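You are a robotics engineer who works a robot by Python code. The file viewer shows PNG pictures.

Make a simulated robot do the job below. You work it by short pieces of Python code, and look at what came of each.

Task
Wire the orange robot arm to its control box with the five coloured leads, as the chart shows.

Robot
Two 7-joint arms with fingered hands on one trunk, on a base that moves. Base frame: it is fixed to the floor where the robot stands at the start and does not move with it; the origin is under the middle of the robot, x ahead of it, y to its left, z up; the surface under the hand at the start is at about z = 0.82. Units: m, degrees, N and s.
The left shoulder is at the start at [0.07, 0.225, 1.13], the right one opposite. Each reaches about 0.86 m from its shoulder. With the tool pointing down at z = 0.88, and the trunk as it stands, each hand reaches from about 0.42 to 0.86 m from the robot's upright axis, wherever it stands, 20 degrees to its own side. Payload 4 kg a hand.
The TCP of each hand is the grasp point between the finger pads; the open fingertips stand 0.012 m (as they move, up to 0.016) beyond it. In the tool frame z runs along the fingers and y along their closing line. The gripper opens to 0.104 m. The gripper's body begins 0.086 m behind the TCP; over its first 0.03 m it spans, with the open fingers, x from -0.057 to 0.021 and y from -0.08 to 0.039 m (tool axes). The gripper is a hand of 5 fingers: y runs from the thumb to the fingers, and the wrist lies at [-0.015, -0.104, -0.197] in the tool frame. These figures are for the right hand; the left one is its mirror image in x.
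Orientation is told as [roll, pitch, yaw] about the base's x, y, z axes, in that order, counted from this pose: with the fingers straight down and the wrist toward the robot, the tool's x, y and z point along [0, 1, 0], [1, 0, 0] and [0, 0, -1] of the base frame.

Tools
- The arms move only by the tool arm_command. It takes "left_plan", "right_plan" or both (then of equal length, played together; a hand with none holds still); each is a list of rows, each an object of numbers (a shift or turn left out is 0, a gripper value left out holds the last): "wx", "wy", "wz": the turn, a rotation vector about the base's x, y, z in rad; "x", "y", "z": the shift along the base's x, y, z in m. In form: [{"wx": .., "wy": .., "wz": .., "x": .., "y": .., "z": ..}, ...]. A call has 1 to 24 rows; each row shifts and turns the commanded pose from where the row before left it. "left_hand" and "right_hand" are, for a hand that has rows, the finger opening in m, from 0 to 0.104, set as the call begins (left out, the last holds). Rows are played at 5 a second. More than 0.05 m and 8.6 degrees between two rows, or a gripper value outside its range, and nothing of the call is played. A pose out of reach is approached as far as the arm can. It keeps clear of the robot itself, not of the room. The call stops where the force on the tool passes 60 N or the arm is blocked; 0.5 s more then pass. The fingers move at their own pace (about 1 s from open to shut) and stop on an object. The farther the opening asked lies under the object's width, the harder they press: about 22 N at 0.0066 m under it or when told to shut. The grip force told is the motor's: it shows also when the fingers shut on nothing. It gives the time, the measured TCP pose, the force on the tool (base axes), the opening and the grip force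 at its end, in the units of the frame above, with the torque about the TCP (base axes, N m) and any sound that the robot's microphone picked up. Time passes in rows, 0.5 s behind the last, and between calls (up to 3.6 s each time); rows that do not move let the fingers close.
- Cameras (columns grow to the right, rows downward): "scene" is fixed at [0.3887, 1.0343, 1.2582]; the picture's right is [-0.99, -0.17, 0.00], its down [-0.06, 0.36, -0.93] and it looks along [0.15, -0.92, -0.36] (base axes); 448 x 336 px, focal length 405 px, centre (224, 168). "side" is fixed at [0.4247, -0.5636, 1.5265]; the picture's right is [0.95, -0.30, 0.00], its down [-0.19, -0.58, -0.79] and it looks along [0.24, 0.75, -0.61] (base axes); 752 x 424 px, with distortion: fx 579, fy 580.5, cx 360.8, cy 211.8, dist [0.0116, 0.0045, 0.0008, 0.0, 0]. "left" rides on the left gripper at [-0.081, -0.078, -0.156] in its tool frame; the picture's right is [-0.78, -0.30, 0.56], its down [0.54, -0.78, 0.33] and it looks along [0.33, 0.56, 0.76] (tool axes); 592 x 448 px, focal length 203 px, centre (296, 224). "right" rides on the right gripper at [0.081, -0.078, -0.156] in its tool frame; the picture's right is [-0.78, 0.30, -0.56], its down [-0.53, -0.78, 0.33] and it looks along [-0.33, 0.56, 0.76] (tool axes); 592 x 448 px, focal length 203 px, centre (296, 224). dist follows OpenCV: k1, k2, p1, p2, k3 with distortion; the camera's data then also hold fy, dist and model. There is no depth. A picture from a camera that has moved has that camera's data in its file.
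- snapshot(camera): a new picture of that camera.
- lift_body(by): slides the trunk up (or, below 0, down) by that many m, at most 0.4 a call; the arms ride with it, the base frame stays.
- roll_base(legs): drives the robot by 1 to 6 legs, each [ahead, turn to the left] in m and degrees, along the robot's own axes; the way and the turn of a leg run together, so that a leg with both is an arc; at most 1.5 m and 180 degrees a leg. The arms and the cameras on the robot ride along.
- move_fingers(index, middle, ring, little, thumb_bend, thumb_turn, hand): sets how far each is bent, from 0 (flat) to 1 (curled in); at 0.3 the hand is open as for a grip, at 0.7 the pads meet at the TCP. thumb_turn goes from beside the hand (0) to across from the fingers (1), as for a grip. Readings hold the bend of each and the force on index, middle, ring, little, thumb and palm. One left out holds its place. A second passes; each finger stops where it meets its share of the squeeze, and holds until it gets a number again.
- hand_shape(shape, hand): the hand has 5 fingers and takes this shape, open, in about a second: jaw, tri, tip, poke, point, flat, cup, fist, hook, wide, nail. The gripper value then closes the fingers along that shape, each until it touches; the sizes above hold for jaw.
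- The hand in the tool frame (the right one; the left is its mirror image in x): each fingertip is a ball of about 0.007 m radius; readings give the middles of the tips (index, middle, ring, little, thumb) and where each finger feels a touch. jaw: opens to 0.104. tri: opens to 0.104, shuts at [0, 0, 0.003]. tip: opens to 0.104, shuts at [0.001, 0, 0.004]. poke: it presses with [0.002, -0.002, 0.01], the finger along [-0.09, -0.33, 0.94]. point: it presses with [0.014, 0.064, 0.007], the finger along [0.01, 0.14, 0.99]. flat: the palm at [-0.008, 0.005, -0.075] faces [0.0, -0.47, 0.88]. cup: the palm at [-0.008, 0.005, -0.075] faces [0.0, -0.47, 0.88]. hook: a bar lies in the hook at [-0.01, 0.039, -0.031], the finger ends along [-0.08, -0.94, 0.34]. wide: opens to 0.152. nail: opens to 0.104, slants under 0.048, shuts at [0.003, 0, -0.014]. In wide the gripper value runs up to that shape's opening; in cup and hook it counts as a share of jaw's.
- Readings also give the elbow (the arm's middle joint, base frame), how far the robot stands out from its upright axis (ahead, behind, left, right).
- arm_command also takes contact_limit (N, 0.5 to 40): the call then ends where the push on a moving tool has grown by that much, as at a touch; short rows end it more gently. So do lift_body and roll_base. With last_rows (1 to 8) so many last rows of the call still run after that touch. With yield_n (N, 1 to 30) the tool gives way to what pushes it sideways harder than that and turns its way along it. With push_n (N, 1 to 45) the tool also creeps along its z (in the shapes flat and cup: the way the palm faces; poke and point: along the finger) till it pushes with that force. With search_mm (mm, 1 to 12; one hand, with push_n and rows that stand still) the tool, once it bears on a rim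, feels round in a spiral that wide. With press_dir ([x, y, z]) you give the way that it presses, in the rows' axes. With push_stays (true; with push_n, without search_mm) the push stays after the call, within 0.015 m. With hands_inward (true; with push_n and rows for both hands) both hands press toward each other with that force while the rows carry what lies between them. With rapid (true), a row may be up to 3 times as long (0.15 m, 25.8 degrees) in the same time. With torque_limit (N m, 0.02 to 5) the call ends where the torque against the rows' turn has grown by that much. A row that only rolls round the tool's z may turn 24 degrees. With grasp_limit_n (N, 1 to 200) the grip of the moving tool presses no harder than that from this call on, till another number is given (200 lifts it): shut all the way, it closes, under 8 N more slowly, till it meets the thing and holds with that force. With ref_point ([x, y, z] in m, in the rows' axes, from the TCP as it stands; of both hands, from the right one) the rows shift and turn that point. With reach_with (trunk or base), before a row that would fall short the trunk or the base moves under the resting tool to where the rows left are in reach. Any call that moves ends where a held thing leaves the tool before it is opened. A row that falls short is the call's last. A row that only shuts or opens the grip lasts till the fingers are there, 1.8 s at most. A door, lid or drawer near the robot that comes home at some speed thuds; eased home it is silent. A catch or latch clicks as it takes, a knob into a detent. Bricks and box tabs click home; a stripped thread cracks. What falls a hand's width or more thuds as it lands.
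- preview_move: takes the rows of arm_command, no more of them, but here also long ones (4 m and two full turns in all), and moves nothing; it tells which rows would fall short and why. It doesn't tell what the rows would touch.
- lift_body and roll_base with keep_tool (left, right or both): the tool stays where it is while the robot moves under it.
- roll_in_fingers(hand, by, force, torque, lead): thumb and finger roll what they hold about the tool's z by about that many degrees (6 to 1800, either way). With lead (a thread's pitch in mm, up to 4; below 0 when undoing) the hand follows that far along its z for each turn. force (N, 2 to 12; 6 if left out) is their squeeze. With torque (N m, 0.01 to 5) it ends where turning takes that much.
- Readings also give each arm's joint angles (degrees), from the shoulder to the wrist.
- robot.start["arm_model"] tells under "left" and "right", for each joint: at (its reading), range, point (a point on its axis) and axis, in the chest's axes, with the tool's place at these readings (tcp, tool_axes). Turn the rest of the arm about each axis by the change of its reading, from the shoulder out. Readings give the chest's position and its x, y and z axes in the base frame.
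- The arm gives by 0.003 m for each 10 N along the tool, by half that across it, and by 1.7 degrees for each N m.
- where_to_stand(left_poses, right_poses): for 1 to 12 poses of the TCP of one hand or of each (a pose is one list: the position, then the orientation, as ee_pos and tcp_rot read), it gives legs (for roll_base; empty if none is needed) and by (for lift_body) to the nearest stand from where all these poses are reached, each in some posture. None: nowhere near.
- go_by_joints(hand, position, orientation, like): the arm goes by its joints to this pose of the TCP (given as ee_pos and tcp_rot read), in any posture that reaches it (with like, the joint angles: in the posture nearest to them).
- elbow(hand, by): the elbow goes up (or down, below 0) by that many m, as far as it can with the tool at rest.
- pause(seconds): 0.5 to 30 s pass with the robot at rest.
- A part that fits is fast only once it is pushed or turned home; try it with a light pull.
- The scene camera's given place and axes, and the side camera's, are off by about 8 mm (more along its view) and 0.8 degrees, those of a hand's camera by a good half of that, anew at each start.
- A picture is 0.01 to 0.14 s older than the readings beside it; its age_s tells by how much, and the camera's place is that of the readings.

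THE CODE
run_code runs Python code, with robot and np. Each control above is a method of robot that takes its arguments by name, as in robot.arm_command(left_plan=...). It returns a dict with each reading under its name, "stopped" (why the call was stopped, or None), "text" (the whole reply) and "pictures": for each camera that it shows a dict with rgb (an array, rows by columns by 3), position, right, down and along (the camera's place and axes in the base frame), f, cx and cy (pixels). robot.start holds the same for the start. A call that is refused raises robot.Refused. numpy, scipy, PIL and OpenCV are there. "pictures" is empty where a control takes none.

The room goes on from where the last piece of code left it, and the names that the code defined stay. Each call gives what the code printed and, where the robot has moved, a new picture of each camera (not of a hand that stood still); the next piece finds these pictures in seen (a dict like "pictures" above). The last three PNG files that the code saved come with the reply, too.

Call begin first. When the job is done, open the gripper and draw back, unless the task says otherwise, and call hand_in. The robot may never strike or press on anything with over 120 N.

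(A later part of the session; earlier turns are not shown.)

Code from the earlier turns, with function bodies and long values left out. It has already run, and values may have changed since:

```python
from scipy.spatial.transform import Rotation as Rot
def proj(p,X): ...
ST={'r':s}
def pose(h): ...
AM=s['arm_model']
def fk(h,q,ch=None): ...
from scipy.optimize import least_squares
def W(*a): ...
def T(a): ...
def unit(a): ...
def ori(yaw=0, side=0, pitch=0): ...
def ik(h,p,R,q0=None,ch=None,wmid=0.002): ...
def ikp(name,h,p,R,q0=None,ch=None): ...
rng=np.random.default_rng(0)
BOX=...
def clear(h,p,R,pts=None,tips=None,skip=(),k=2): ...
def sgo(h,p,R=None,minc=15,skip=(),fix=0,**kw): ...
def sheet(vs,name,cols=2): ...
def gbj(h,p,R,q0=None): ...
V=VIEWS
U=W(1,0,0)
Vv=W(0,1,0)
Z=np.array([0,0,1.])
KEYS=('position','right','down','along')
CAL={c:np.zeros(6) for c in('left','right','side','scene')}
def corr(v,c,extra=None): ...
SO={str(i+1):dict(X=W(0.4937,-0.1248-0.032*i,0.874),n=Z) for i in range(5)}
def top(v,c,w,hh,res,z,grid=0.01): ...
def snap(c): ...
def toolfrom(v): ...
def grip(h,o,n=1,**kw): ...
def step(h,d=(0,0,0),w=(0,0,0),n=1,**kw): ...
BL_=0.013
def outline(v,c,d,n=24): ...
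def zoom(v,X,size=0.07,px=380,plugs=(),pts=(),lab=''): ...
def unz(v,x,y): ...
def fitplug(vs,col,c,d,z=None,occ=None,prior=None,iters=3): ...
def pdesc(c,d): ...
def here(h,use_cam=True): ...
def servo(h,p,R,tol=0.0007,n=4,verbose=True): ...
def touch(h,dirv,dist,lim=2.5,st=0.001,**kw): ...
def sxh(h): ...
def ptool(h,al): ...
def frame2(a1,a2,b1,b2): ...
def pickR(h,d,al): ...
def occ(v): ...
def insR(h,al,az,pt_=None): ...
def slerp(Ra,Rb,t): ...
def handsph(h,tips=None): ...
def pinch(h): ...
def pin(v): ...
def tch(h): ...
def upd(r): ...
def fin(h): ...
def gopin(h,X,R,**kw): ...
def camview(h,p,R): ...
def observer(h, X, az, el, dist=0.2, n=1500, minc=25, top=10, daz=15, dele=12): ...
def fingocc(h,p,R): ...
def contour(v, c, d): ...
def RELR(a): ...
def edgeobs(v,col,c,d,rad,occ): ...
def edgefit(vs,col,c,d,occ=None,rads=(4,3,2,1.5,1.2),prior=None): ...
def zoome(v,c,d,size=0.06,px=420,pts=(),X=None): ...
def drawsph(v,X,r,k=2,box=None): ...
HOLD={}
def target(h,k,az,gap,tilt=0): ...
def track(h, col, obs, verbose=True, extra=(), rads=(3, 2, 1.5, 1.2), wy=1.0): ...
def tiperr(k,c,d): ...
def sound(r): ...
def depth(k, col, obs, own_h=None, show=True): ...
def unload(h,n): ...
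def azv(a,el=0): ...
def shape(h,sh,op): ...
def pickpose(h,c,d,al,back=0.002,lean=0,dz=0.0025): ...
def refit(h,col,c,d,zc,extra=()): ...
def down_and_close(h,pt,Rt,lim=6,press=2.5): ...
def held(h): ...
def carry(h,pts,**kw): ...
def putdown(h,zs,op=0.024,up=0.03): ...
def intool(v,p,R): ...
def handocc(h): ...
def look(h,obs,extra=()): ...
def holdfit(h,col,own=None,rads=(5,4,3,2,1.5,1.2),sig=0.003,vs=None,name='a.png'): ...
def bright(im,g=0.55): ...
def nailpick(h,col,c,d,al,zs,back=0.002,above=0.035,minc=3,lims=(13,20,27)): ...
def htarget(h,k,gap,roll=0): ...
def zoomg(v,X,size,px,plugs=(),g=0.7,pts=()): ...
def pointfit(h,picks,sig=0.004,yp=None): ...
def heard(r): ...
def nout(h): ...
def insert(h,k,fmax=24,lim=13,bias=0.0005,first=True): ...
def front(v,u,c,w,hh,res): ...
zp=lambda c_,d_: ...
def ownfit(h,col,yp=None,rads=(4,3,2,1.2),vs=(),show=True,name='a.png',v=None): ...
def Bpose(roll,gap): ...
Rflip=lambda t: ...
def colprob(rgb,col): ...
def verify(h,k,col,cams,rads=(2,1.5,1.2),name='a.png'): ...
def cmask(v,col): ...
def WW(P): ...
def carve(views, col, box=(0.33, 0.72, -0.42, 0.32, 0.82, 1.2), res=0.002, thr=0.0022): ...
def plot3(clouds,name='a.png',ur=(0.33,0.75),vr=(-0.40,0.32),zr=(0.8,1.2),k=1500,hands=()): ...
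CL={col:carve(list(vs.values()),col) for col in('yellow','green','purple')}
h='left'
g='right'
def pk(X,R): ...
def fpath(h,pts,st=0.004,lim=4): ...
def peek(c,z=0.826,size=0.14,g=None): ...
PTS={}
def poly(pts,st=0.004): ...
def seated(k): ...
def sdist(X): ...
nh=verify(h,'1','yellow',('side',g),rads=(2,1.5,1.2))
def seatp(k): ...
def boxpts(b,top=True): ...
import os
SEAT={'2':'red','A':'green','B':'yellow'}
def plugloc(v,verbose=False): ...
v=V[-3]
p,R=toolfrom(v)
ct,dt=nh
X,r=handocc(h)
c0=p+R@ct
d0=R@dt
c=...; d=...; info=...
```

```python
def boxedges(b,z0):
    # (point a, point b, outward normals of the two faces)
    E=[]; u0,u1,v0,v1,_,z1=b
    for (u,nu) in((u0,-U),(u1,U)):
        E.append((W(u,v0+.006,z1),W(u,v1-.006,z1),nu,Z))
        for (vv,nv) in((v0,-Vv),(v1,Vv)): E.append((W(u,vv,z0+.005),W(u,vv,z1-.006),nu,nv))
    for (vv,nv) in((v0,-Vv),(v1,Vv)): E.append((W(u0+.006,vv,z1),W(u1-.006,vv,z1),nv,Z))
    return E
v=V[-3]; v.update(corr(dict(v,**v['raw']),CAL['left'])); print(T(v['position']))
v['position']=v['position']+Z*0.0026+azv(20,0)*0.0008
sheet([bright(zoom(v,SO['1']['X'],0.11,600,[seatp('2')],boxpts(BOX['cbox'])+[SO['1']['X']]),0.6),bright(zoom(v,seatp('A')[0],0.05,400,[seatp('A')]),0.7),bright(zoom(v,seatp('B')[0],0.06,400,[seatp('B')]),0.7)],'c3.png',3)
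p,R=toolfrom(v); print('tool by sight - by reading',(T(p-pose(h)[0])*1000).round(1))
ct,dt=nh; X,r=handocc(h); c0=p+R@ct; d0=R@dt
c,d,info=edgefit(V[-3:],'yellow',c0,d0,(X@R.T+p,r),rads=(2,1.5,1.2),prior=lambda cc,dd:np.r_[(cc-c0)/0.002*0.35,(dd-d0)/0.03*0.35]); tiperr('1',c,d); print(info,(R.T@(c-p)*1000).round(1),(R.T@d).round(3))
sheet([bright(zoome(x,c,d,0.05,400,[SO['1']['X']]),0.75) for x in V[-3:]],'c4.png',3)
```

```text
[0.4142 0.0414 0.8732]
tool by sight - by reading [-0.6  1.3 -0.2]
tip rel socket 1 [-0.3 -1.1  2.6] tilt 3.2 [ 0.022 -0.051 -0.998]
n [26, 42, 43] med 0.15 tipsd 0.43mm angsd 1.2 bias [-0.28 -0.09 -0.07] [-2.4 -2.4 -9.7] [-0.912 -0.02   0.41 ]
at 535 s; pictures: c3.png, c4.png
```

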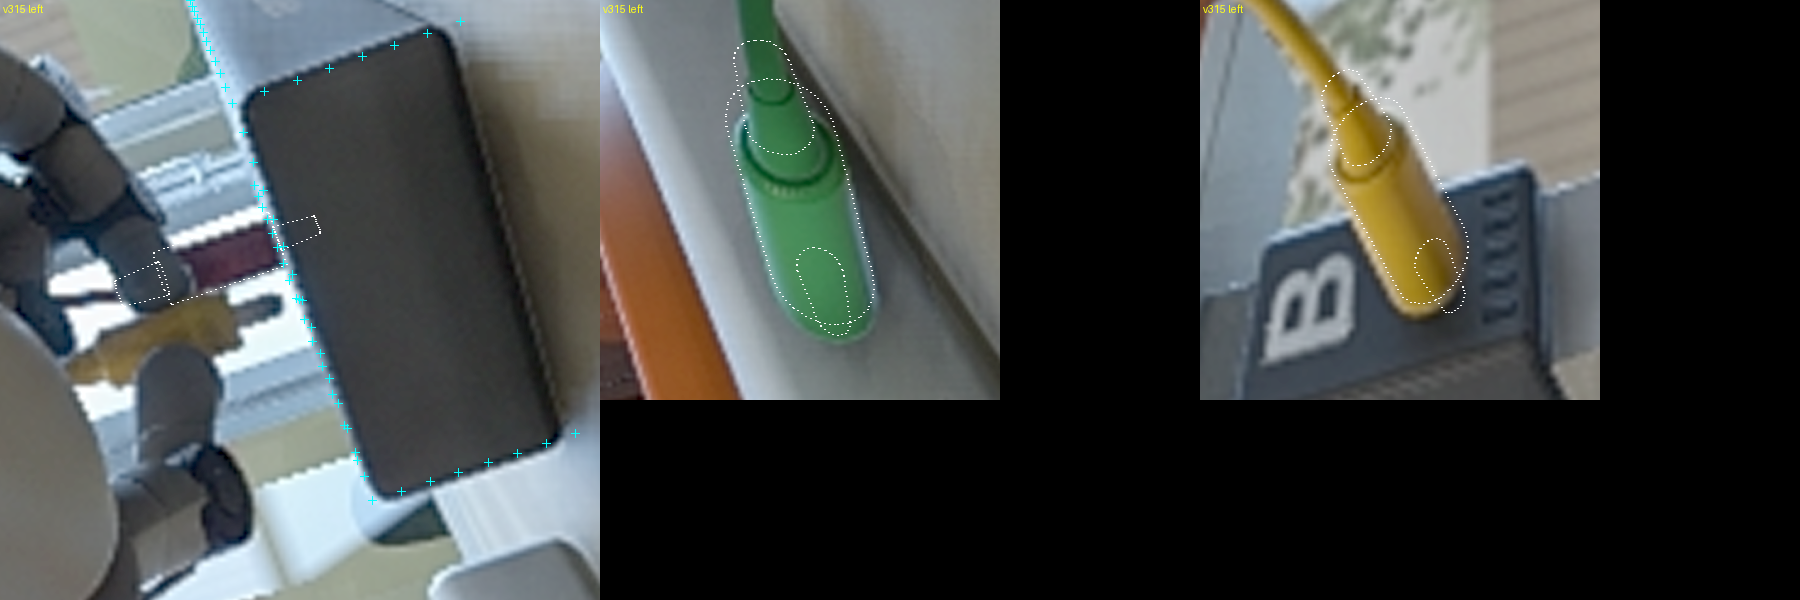

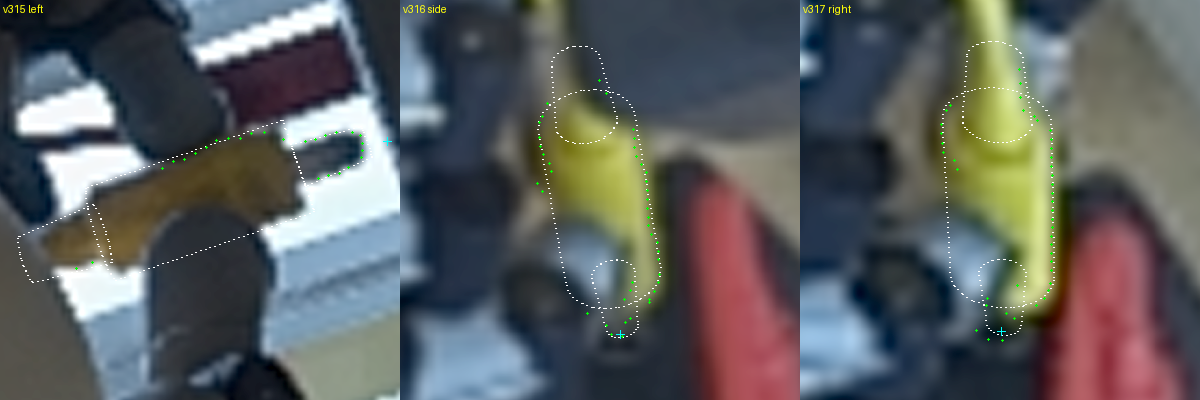

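```python
HOLD[h]=(R.T@(c-p),R.T@d)
step(h,U*0.0002+Vv*0.0009,n=2)
r=step(h,-Z*0.006,n=10,contact_limit=4,grasp_limit_n=13); fin(h); print(heard(r))
nh=verify(h,'1','yellow',('side',g),rads=(2,1.5,1.2))
```

```text
t 538.4 left open 0.0044 grip 11.3 ff [8.8, 0.1, 0.0, 0.1, 6.9, 0.0] tips [[-3.7, 8.7, -13.3], [-1.9, -12.0, -14.7]] F [ 0.2 -1.3  3.3] touch [[-4.1, 3.7, -10.9], None, None, None, [-1.9, -7.0, -12.2]]
[]
by hand: tip rel socket 1 [-2.6 -0.5 -4.5] tilt 3.2 [ 0.023 -0.051 -0.998]
by sight: tip rel socket 1 [-1.3 -0.2 -2.3] tilt 5.2 [ 0.074 -0.053 -0.996]
n [45, 49, 24] med 0.15 tipsd 0.46mm angsd 1.2 bias [ 0.4   0.51 -0.04] lm [21, 17, 0]
at 539 s; pictures: scene, left, side, a.png
```

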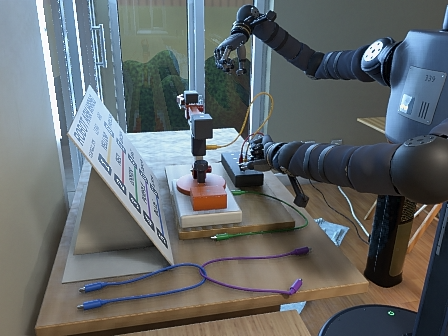

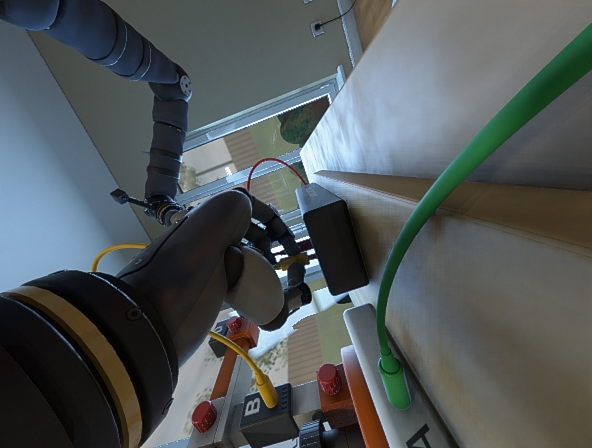

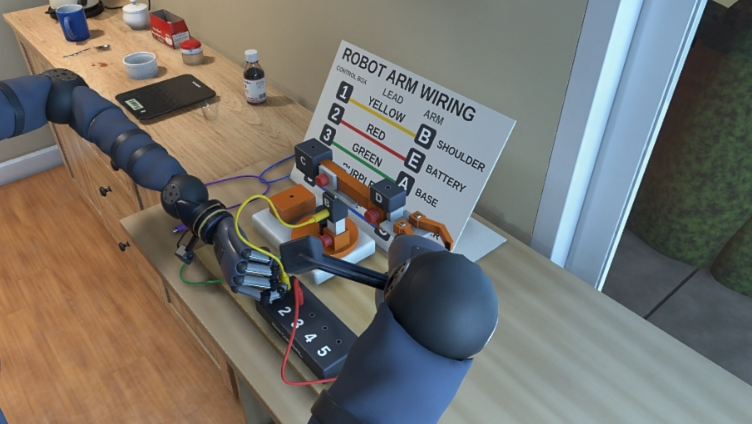

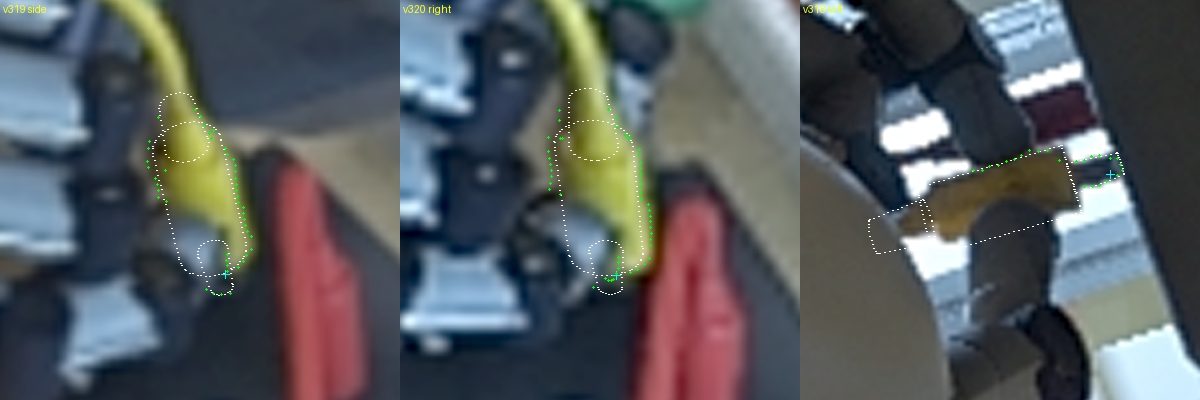

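```python
r=step(h,U*0.002-Vv*0.0008,n=3,grasp_limit_n=13); fin(h)
r=step(h,-Z*0.002,n=3,grasp_limit_n=13); fin(h); print(heard(r))
nh=verify(h,'1','yellow',('side',g),rads=(2,1.5,1.2))
```

```text
t 541.5 left open 0.0038 grip 6.3 ff [7.3, 0.0, 0.0, 0.1, 5.5, 0.1] tips [[-3.7, 8.7, -13.3], [-1.9, -12.0, -14.7]] F [-0.9  0.1  2.2] touch [[-1.9, 3.3, -10.7], None, None, None, [-0.6, -6.9, -12.1]]
t 542.7 left open 0.0039 grip 13.3 ff [12.9, 0.0, 0.1, 0.1, 11.6, 0.1] tips [[-3.7, 8.7, -13.3], [-1.9, -12.0, -14.7]] F [-1.4  1.   2.5] touch [[-0.9, 2.5, -8.9], None, None, None, [-0.2, -6.5, -10.7]]
[]
by hand: tip rel socket 1 [ 1.7 -0.8 -6.8] tilt 3.1 [ 0.022 -0.05  -0.999]
by sight: tip rel socket 1 [ 0.2  1.  -4.4] tilt 5.3 [-0.063  0.067 -0.996]
n [39, 47, 20] med 0.14 tipsd 0.47mm angsd 1.1 bias [ 0.08 -0.07 -0.16] lm [21, 17, 0]
at 543 s; pictures: scene, left, side, a.png
```

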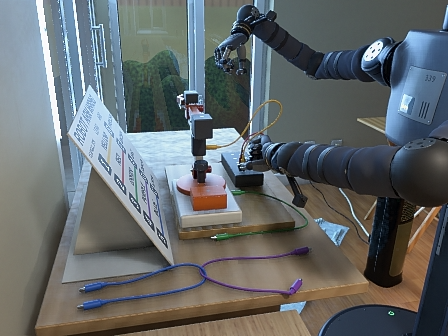

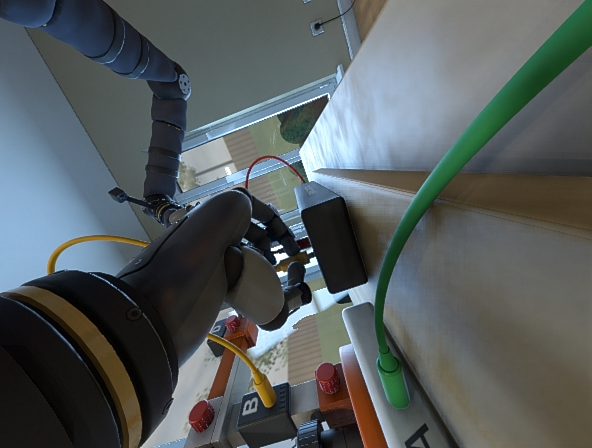

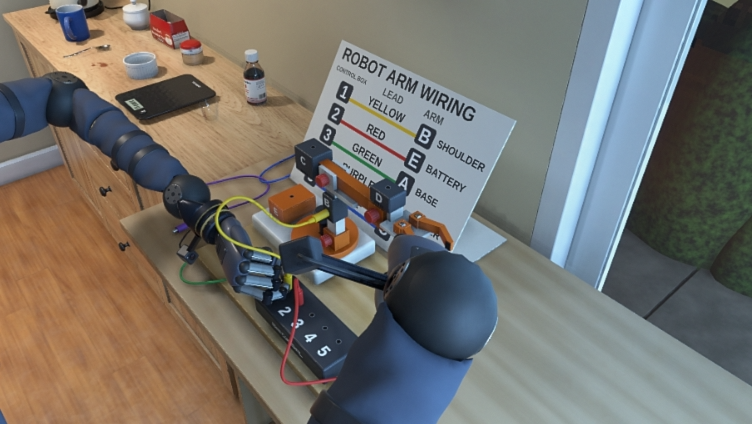

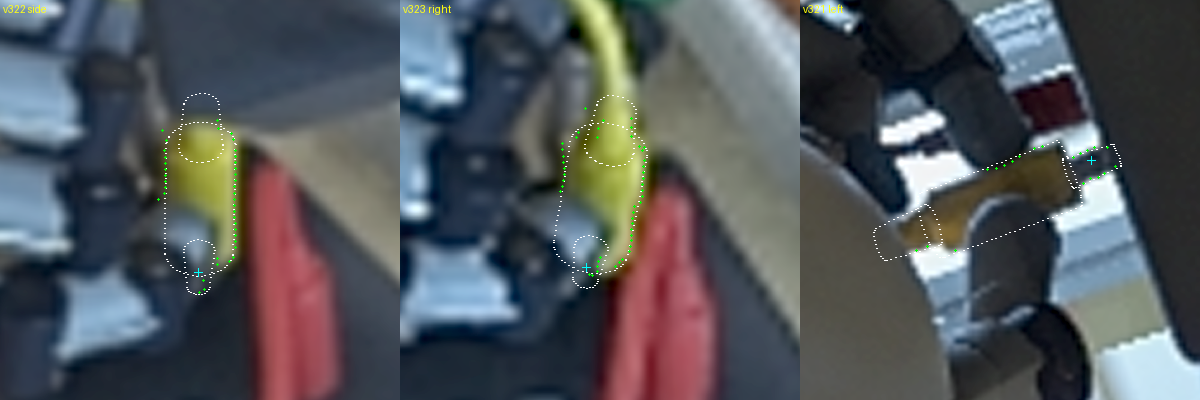

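```python
r=step(h,-U*0.0009+Vv*0.0007-Z*0.0005,n=2,grasp_limit_n=12); fin(h)
for i in range(2):
    r=step(h,-Z*0.0015,n=3,grasp_limit_n=12); fin(h); print(heard(r))
nh=verify(h,'1','yellow',('side',g),rads=(3,2,1.5,1.2))
```

```text
t 543.2 left open 0.0039 grip 12.5 ff [13.4, 0.0, 0.0, 0.0, 11.0, 0.0] tips [[-3.7, 8.7, -13.3], [-1.9, -12.0, -14.7]] F [-1.6 -1.   2.5] touch [[-1.9, 3.6, -9.7], None, None, None, [0.1, -6.9, -11.7]]
t 544.1 left open 0.0039 grip 12.3 ff [13.1, 0.0, 0.1, 0.0, 11.7, 0.0] tips [[-3.7, 8.7, -13.3], [-1.9, -12.0, -14.7]] F [-0.3 -0.8  5.2] touch [[-0.7, 3.4, -9.7], None, None, None, [-0.6, -7.2, -10.7]]
[]
t 545.2 left open 0.0041 grip 11.8 ff [13.1, 0.1, 0.0, 0.1, 12.2, 0.0] tips [[-3.7, 8.7, -13.3], [-1.9, -12.0, -14.7]] F [-0.5  0.4  6.1] touch [[-2.4, 2.6, -10.5], None, None, None, [-1.9, -7.6, -11.2]]
[]
by hand: tip rel socket 1 [ 0.4  0.  -6.9] tilt 3.5 [ 0.025 -0.056 -0.998]
by sight: tip rel socket 1 [-0.2  1.  -5.6] tilt 3.5 [-0.018  0.058 -0.998]
n [46, 47, 18] med 0.15 tipsd 0.40mm angsd 0.9 bias [ 0.01  0.05 -0.07] lm [21, 17, 0]
at 545 s; pictures: scene, side, a.png
```

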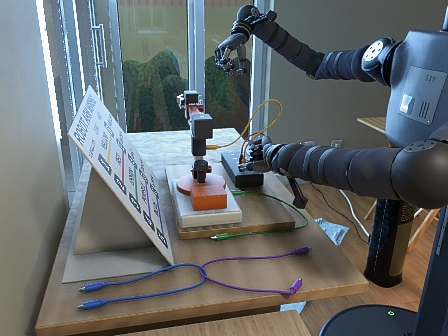

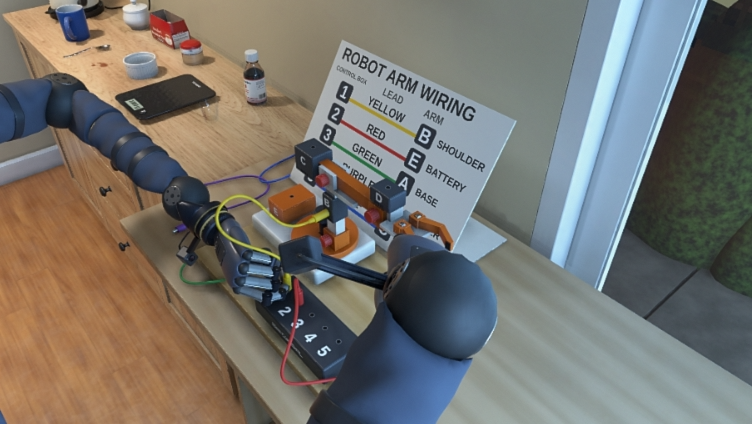

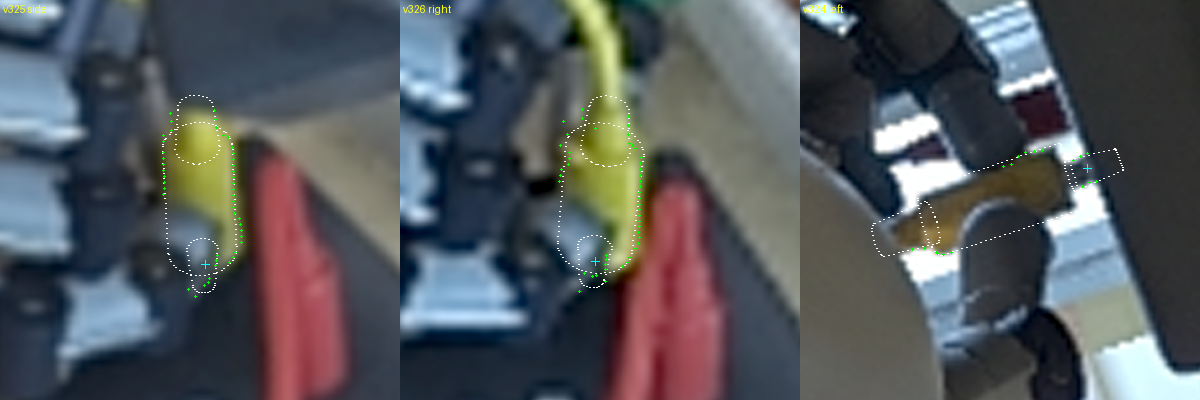

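```python
def press(h,k,n=6,lim=13,fmax=22,st=0.0017,lat=(0,0,0)):
    nn=SO[k]['n']; sn=False; ims=[]; ct,dt=HOLD[h]
    for i in range(n):
        F=np.array(ST['r'][h+'_wrist_force']); Fl=F-nn*(F@nn)
        r=step(h,-nn*st+np.clip(Fl,-4,4)*0.00008+np.array(lat),n=3,grasp_limit_n=lim); F=np.array(r[h+'_wrist_force']); hd=heard(r)
        v=snap(h); w=intool(v,*toolfrom(v)); ims.append(bright(zoom(w,ct,0.06,260,[(ct,dt)]),0.7))
        print('F',T(F).round(1),'grip',r[h+'_grip_force'],tch(h) and [tch(h)[0],tch(h)[4]],hd)
        if any('snap' in x for x in hd): sn=True
        if (sn and F@nn>8) or F@nn>fmax or not held(h): break
    sheet(ims,'b.png',6); return sn
print(press(h,'1',lat=Vv*0.0001))
```

```text
F [-0.1 -0.2  9. ] grip 13.0 [[-2.6, 3.4, -9.9], [-1.9, -7.3, -10.9]] []
F [-0.8 -0.4  9.1] grip 12.8 [[-2.0, 3.4, -9.4], [-0.4, -7.9, -11.1]] []
F [-0.9  0.1  8.7] grip 13.4 [[-1.9, 4.0, -10.4], [-0.9, -7.5, -11.2]] []
F [ 0.1 -0.9  7.7] grip 13.4 [[-2.7, 4.4, -10.3], [-2.2, -7.0, -10.4]] ['heard: snap']
F [-0.6  1.3 11.8] grip 12.7 [[-2.2, 3.5, -9.8], [-2.3, -6.6, -11.1]] []
True
at 549 s; pictures: scene, left, side, b.png
```

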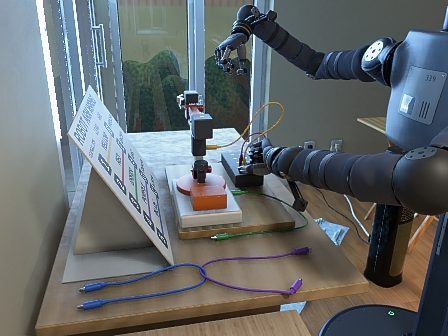

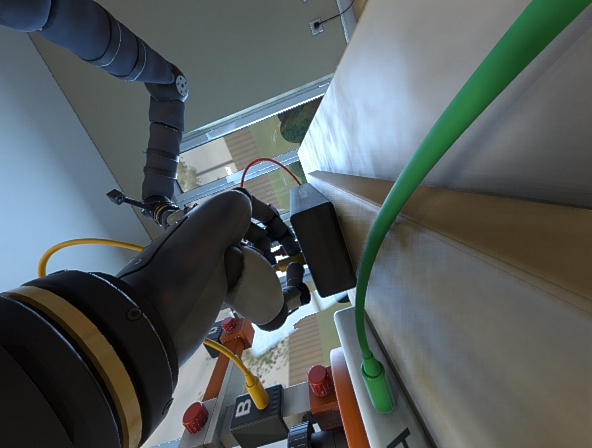

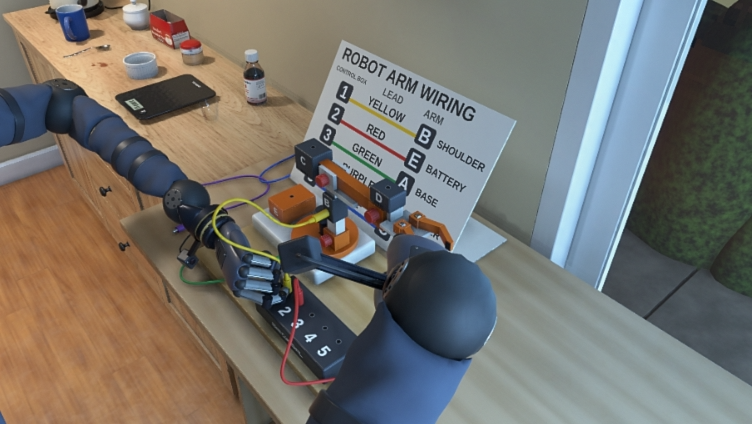

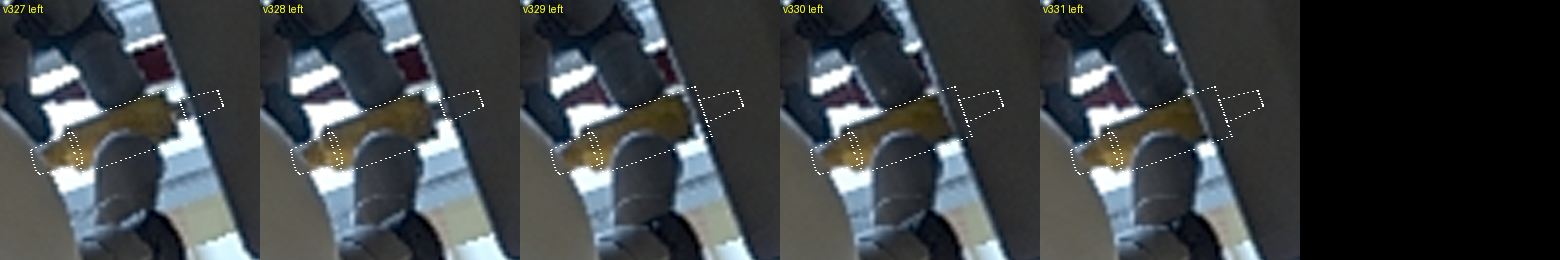

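```python
unload(h,Z); grip(h,0.021,2); fin(h)
p,R=pose(h); back=-(R@nout(h)); back=unit(back*[1,1,0]); print(T(back))
step(h,back*0.03+Z*0.004,n=5); fin(h)
sgo(h,pose(h)[0]+azv(115,0)*0.12+Z*0.03,None,minc=5,step=0.015)
seated('1'); SEAT['1']='yellow'
vv=[snap('side'),snap(g),snap(h)]
sheet([zoomg(v,seatp('1')[0],0.09,450,[seatp('1'),seatp('2')]) for v in vv],'a.png',3)
```

```text
t 553.7 left open 0.0033 grip 7.0 ff [9.3, 0.0, 0.1, 0.1, 8.1, 0.0] tips [[-3.2, 7.5, -13.4], [-2.4, -11.6, -15.3]] F [-1.9  0.   1. ] touch [[-1.4, 3.3, -9.8], None, None, None, [-2.2, -6.7, -10.3]]
t 555.1 left open 0.0211 grip 0.1 ff [0.0, 0.0, 0.0, 0.1, 0.0, 0.0] tips [[-2.5, 18.1, -13.1], [-2.4, -18.2, -14.9]] F [ 0.1 -0.4  0.6] touch None
[-0.7492  0.6624  0.    ]
t 556.6 left open 0.0211 grip 0.1 ff [0.0, 0.0, 0.0, 0.0, 0.0, 0.0] tips [[-2.5, 18.1, -13.1], [-2.4, -18.2, -14.9]] F [ 0.5 -0.1 -0.2] touch None
left T [ 0.4295 -0.0045  0.9161] err [3.3 0.7 0.8] 0.1deg F [ 0.5 -0.7 -0.5] open 0.0211 grip 0.0 q [  73   55  -98  127  122   -7 -130] [(13, 'cbox', 'tip_index'), (27, 'table', 'cam'), np.float64(0.17)]
at 559 s; pictures: scene, left, side, a.png
```

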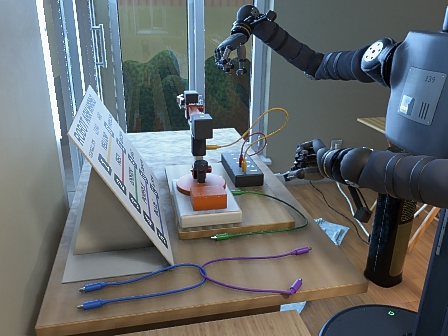

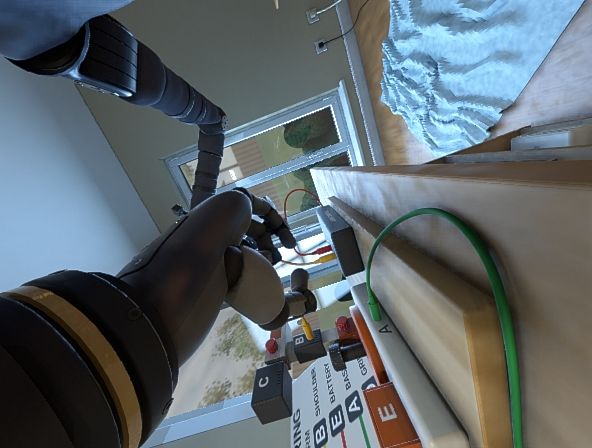

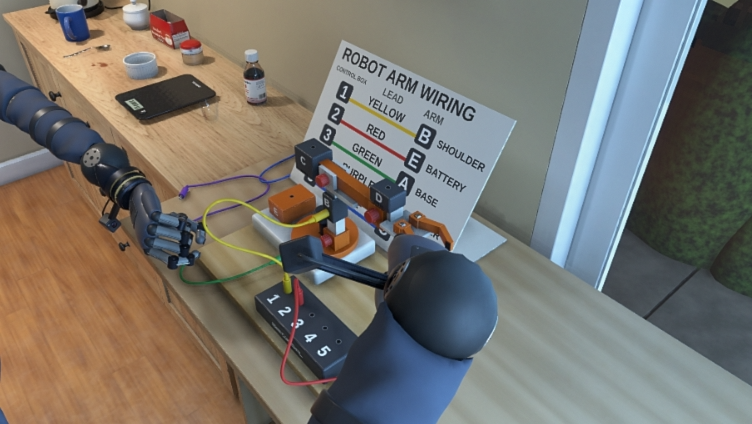

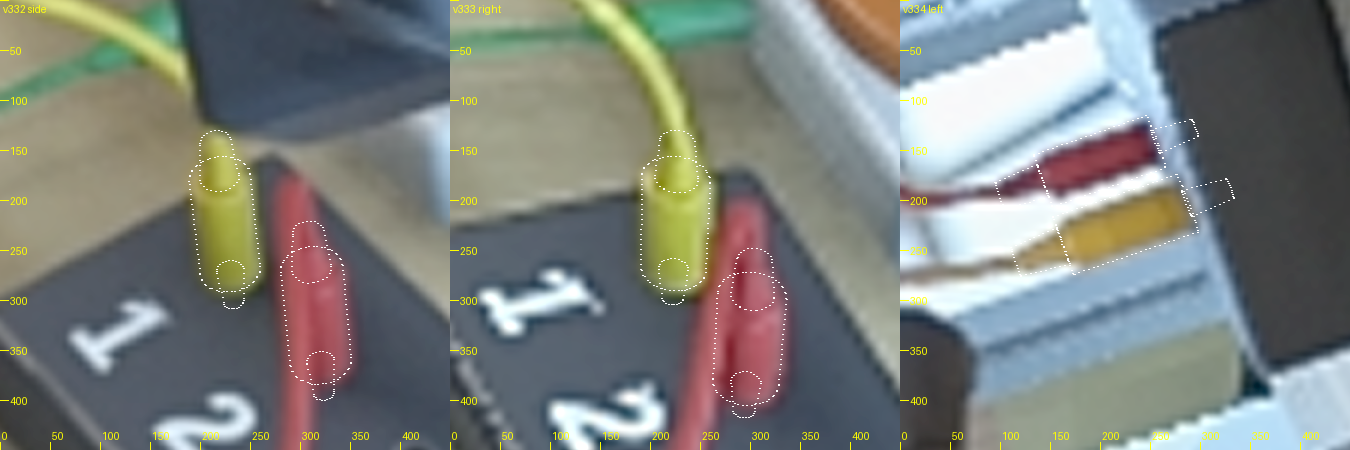

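```python
sgo(h,W(0.44,0.08,0.99),slerp(pose(h)[1],ori(-40,-10,0),0.5),minc=10)
sgo(h,W(0.50,0.17,1.02),ori(-40,-15,0),minc=10)
h='right'; g='left'
v1=snap('right')
sgo(h,W(0.52,-0.44,0.98),ori(50,10,-5),minc=10)
vv=[v1,snap('right'),snap('side')]; vl=snap('left')
X=W(0.55,-0.31,0.826)
sheet([top(v,(0.53,-0.31),0.16,0.16,0.16/480,0.826) for v in vv],'a.png',3)
CL={col:carve([vl,v1,vv[1]],col,box=(0.33,0.62,-0.36,0.12,0.82,1.1)) for col in('yellow','red')}
plot3(CL,'b.png',zr=(0.8,1.1),k=1200)
```

```text
NOT MOVED ([(84, 'board', 'thumb'), (86, 'table', 'cam'), np.float64(0.17)], 0, np.float64(4.9), array([ 138.,   50., -147.,  136.,  164.,    7.,  -91.]))
Traceback (most recent call last):
  File "code125", line 1, in <module>
    sgo(h,W(0.44,0.08,0.99),slerp(pose(h)[1],ori(-40,-10,0),0.5),minc=10)
    ~~~^^^^^^^^^^^^^^^^^^^^^^^^^^^^^^^^^^^^^^^^^^^^^^^^^^^^^^^^^^^^^^^^^^
  File "code9", line 52, in sgo
    if c[0][0][0]<minc or c[2]>3: print('NOT MOVED',c); raise RuntimeError('clearance')
                                                        ^^^^^^^^^^^^^^^^^^^^^^^^^^^^^^^
RuntimeError: clearance
at 559 s; pictures: none, as the robot has not moved
```

```python
sgo('left',W(0.46,0.12,1.06),None,minc=10)
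p_,R_=W(0.50,0.17,1.06),ori(-40,-15,0)
def jpath(h,q1,n=12):
    q0=np.array(ST['r'][h+'_joint angles'],float); worst=None
    for t in np.linspace(0,1,n+1):
        p,R,pts,_=fk(h,q0+(q1-q0)*t); c=clear(h,p,R,pts)
        if worst is None or c[0][0]<worst[0][0]: worst=c+[round(t,2),T(p).round(2)]
    return worst
q1=ikp('park','left',p_,R_,[51,44,-30,109,75,-87,9]); print(jpath('left',q1))
```

```text
left T [0.458  0.1204 1.0608] err [-2.   0.4  0.8] 0.1deg F [0.1 0.4 0.2] open 0.0211 grip 0.1 q [  76   75  -72  124  146  -38 -134] [(80, 'table', 'cam'), (97, 'board', 'tip_thumb'), np.float64(0.17)]
park left q [ 73.  53. -46. 107.  94. -83.  17.] err 0.0 margin 32 elbow [0.28 0.48 1.08] wrist [0.46 0.29 1.25]
[(164, 'Cbox', 'index'), (191, 'E', 'index'), np.float64(0.92), array([0.49, 0.17, 1.05])]
at 561 s; pictures: scene, left, side
```

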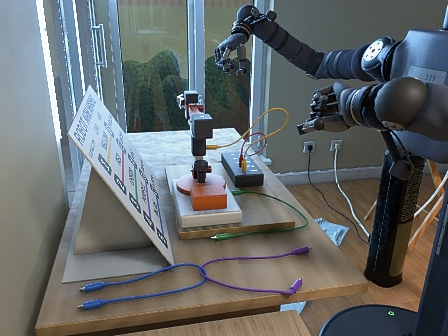

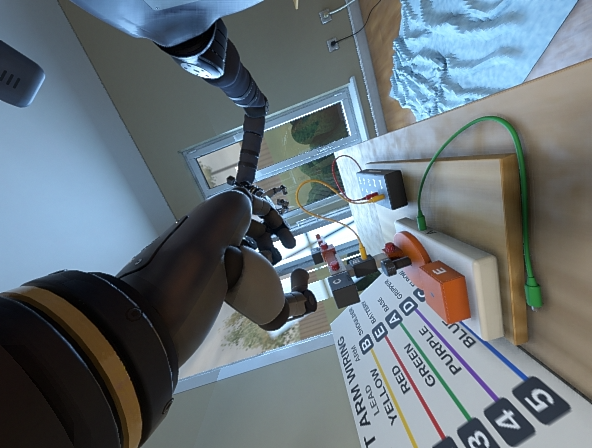

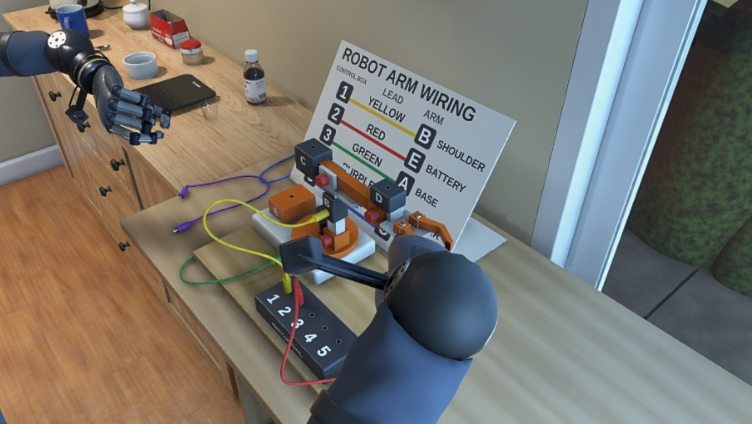

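```python
vl0=snap('left')
gbj('left',p_,R_,q1)
h='right'; g='left'
v1=snap('right')
sgo(h,W(0.52,-0.44,0.98),ori(50,10,-5),minc=10)
vv=[v1,snap('right'),snap('side')]; vl=snap('left')
sheet([top(v,(0.53,-0.31),0.16,0.16,0.16/480,0.826) for v in vv],'a.png',3)
CL={col:carve([vl,vl0,v1],col,box=(0.33,0.62,-0.36,0.12,0.82,1.1)) for col in('yellow','red')}
plot3(CL,'b.png',zr=(0.8,1.1),k=1200)
```

```text
left T [0.4998 0.1697 1.06  ] err [-0.2 -0.3  0. ] 0.3deg F [ 0.1 -0.  -0.3] open 0.0211 grip 0.1 q [ 89  58 -67 107 102 -73  16] 
right T [ 0.5197 -0.442   0.9783] err [-0.3 -2.  -1.7] 0.1deg F [ 0.3 -0.4 -0.3] open 0.0236 grip 0.0 q [ 49  62 -18  74 101 -95 -42] [(74, 'grip', 'index'), (161, 'Dbox', 'index'), np.float64(0.83)]
at 565 s; pictures: scene, right, left, side, a.png, b.png
```

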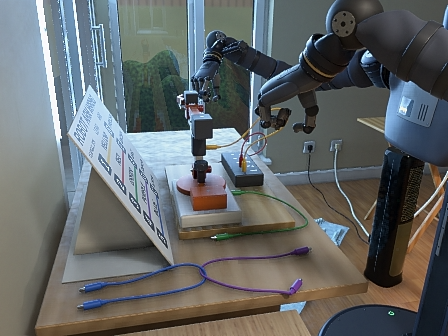

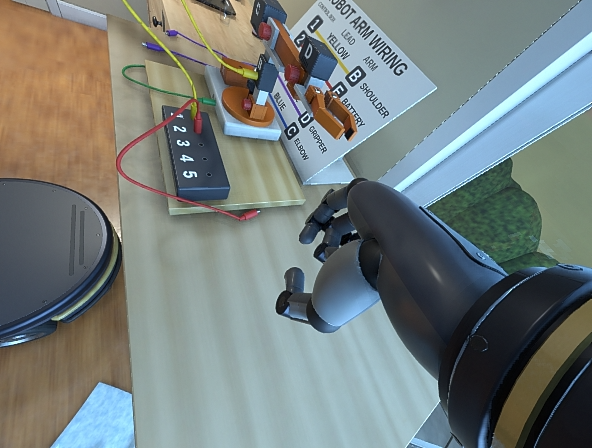

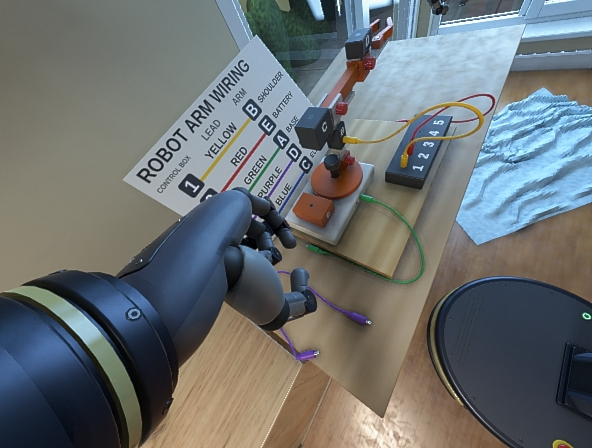

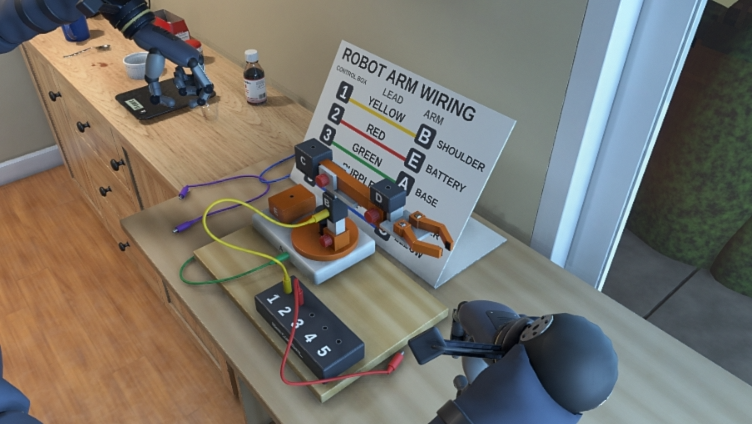

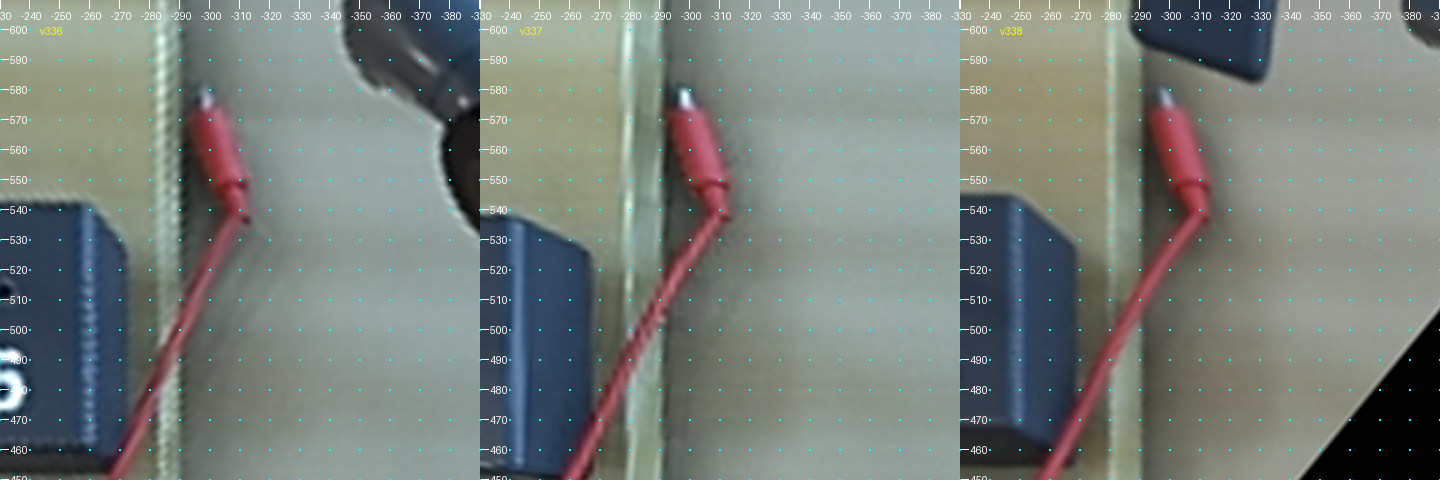

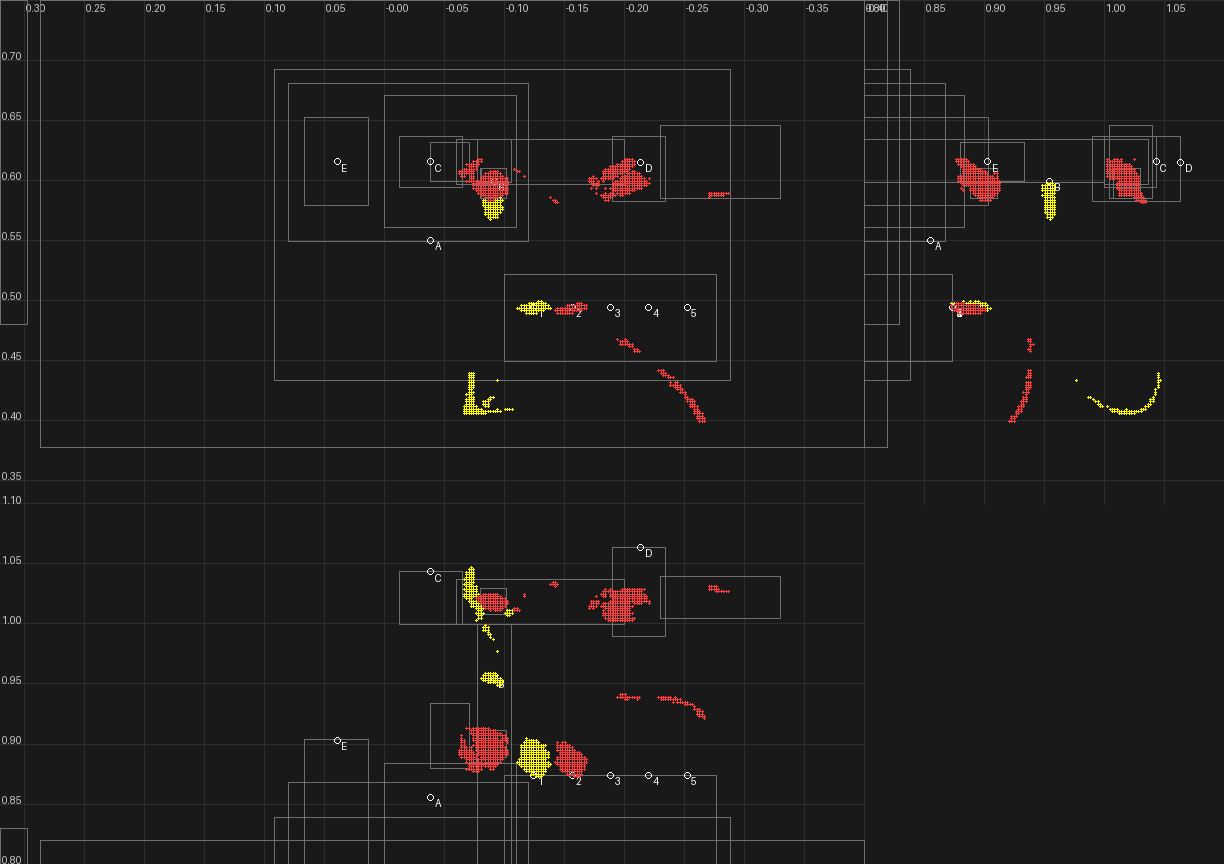

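```python
PTS['yelc']=(poly([(0.563,-0.092,0.955),(0.53,-0.087,0.975),(0.49,-0.078,1.02),(0.455,-0.072,1.045),(0.425,-0.072,1.043),(0.406,-0.075,1.02),(0.415,-0.085,0.992),(0.45,-0.10,0.965),(0.485,-0.118,0.935),(0.494,-0.125,0.91)]),0.002)
red_save=PTS.pop('redc')
c,d,info=edgefit(vv,'red',W(0.56,-0.304,0.826),azv(18,0)); print(pdesc(c,d),info); R2=(c,d)
for al,azs in((66,(10,-10,-25,-40,-55)),(55,(-10,-25,-40)),(-50,(40,20,0,-20))):
    HOLD[h]=(pinch(h)+ptool(h,al)*0.002,ptool(h,al))
    for az in azs:
        p,R=target(h,'E',az,-0.009)
        rg=np.array(AM[h]['range']); out=[]
        for i in range(6):
            q,e,mg,pts=ik(h,p,R,rg[:,0]+(rg[:,1]-rg[:,0])*rng.uniform(0.2,0.8,7),wmid=0.005)
            if e<2 and not any(np.abs(q-o).max()<20 for o in out): out.append(q); print(al,az,q.round(0),round(mg),clear(h,p,R,pts,tips=0.008,k=4,skip=('tip',)))
```

```text
c [ 0.5638 -0.2994  0.823 ] d [ 0.895  0.429 -0.12 ] az 25.6 el -6.9 n [60, 59, 57] med 0.26 tipsd 1.49mm angsd 2.4 bias [-0.21 -0.09 -0.14]
66 10 [  39.   15.  -43.  100. -140.   45.  106.] 24 [(-30, 'yelc', 'wrist'), (7, 'E', 'index'), (18, 'black', 'thumb'), (23, 'cbox', 'cam')]
66 10 [ 55.  26. -65. 100.  36. -33. -50.] 44 [(-30, 'yelc', 'wrist'), (7, 'E', 'index'), (18, 'black', 'thumb'), (23, 'cbox', 'cam')]
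66 -10 [ 55.  20. -69. 102.   5. -53. -19.] 42 [(-43, 'yelc', 'fore'), (7, 'E', 'index'), (30, 'turn', 'thumb'), (34, 'black', 'thumb')]
66 -25 [ 52.  11. -67.  99.  -7. -69. -13.] 34 [(-19, 'yelc', 'fore'), (7, 'E', 'index'), (31, 'turn', 'thumb'), (40, 'black', 'thumb')]
66 -25 [ 28.  -8. -37.  99. 161.  61. 132.] 3 [(7, 'E', 'index'), (16, 'yelc', 'fore'), (31, 'turn', 'thumb'), (40, 'black', 'thumb')]
66 -40 [ 43.  -2. -57.  92. -25. -79. -16.] 21 [(7, 'E', 'index'), (11, 'yelc', 'fore'), (33, 'turn', 'thumb'), (38, 'table', 'elbow')]
66 -55 [ 54.  -6. -67.  81. -23. -94.  -0.] 17 [(-5, 'yelc', 'fore'), (7, 'E', 'index'), (36, 'turn', 'thumb'), (43, 'base', 'index')]
66 -55 [ 35. -18. -44.  81. 132.  80. 161.] 5 [(7, 'E', 'index'), (36, 'turn', 'thumb'), (43, 'base', 'index'), (53, 'other', 'wrist')]
55 -10 [ 64.  21. -74. 100.  21. -54. -15.] 44 [(-23, 'yelc', 'fore'), (8, 'E', 'index'), (31, 'turn', 'thumb'), (33, 'black', 'thumb')]
55 -10 [  45.   11.  -49.  100. -163.   62.  140.] 1 [(-32, 'yelc', 'fore'), (8, 'E', 'index'), (31, 'turn', 'thumb'), (33, 'black', 'thumb')]
55 -25 [ 65.  15. -76.  98.  11. -70.  -1.] 38 [(-30, 'yelc', 'fore'), (8, 'E', 'index'), (32, 'turn', 'thumb'), (40, 'black', 'thumb')]
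55 -40 [ 54.   3. -63.  93.  -5. -84.  -5.] 26 [(-31, 'yelc', 'fore'), (8, 'E', 'index'), (33, 'turn', 'thumb'), (43, 'base', 'index')]
55 -40 [ 32. -15. -36.  93. 152.  75. 146.] 8 [(8, 'E', 'index'), (29, 'yelc', 'fore'), (33, 'turn', 'thumb'), (43, 'base', 'index')]
-50 40 [  98.    8. -118.   98. -146.   77.   -3.] 18 [(-15, 'yelc', 'fore'), (-2, 'E', 'c_little'), (8, 'turn', 'c_little'), (13, 'black', 'c_ring')]
-50 40 [ 40.   1. -50.  98. -17. -88. 115.] 24 [(-5, 'yelc', 'fore'), (-2, 'E', 'c_little'), (8, 'turn', 'c_little'), (13, 'black', 'c_ring')]
-50 40 [ 30.  -9. -38.  98. 153.  82. -78.] 11 [(-2, 'E', 'c_little'), (8, 'turn', 'c_little'), (13, 'black', 'c_ring'), (16, 'yelc', 'fore')]
-50 20 [  40.  -11.  -49.   87.  -33. -100.  125.] 12 [(-2, 'E', 'c_ring'), (8, 'turn', 'c_little'), (24, 'Cbox', 'index'), (24, 'base', 'c_little')]
-50 20 [ 103.   -6. -124.   87.   53.  -87. -170.] 2 [(-2, 'E', 'c_ring'), (8, 'turn', 'c_little'), (16, 'yelc', 'fore'), (24, 'Cbox', 'index')]
-50 0 [  46.  -20.  -48.   69.  -41. -111.  139.] 3 [(-3, 'E', 'c_ring'), (7, 'other', 'cam'), (16, 'turn', 'c_little'), (24, 'base', 'c_little')]
-50 0 [ 43. -23. -43.  69. 133. 108. -44.] 0 [(-3, 'E', 'c_ring'), (7, 'other', 'cam'), (16, 'turn', 'c_little'), (24, 'base', 'c_little')]
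-50 0 [  96.  -14. -118.   69. -120.  101.   12.] 9 [(-3, 'E', 'c_ring'), (7, 'other', 'cam'), (16, 'turn', 'c_little'), (19, 'yelc', 'fore')]
-50 -20 [  85.  -23. -106.   43.   51. -115. -172.] 0 [(-2, 'E', 'c_ring'), (1, 'other', 'fore'), (3, 'yelc', 'fore'), (24, 'base', 'c_little')]
at 565 s; pictures: none, as the robot has not moved
```

```python
upd(robot.hand_shape(shape='poke',hand=h)); upd(robot.pause(seconds=0.5)); PK=np.array(ST['r'][h+'_fingertips'][0]); print(PK)
Rp=ori(20,0,0)
sgo(h,pk(W(0.53,-0.33,0.92),Rp),Rp,minc=10,skip=('tip',))
sgo(h,pk(W(0.531,-0.2985,0.87),Rp),Rp,minc=-10,skip=('tip',),step=0.015)
servo(h,pk(W(0.531,-0.2985,0.85),Rp),Rp)
a,s,o=peek((0.54,-0.31),size=0.12)
```

```text
[0.0029 0.0017 0.003 ]
right T [ 0.5309 -0.3326  0.9216] err [ 1.5  0.7 -1.4] 0.3deg F [ 1.   0.3 -0.7] open 0.0 grip 0.0 q [ 37  63 -25 110  68 -74  11] [(14, 'grip', 'mid'), (73, 'Dbox', 'index'), np.float64(1.0)]
right T [ 0.5313 -0.3021  0.8749] err [ 0.9 -0.3  1.9] 0.3deg F [-0.8  0.1  0.1] open 0.0 grip 0.1 q [ 34  59 -28 112  60 -71  15] [(16, 'grip', 'ring'), (63, 'cbox', 'index'), np.float64(0.17)]
servo right left over mm [-0.  -0.7 -0.3] deg 0.3 lm 4
at 573 s; pictures: scene, right, side, a.png
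```

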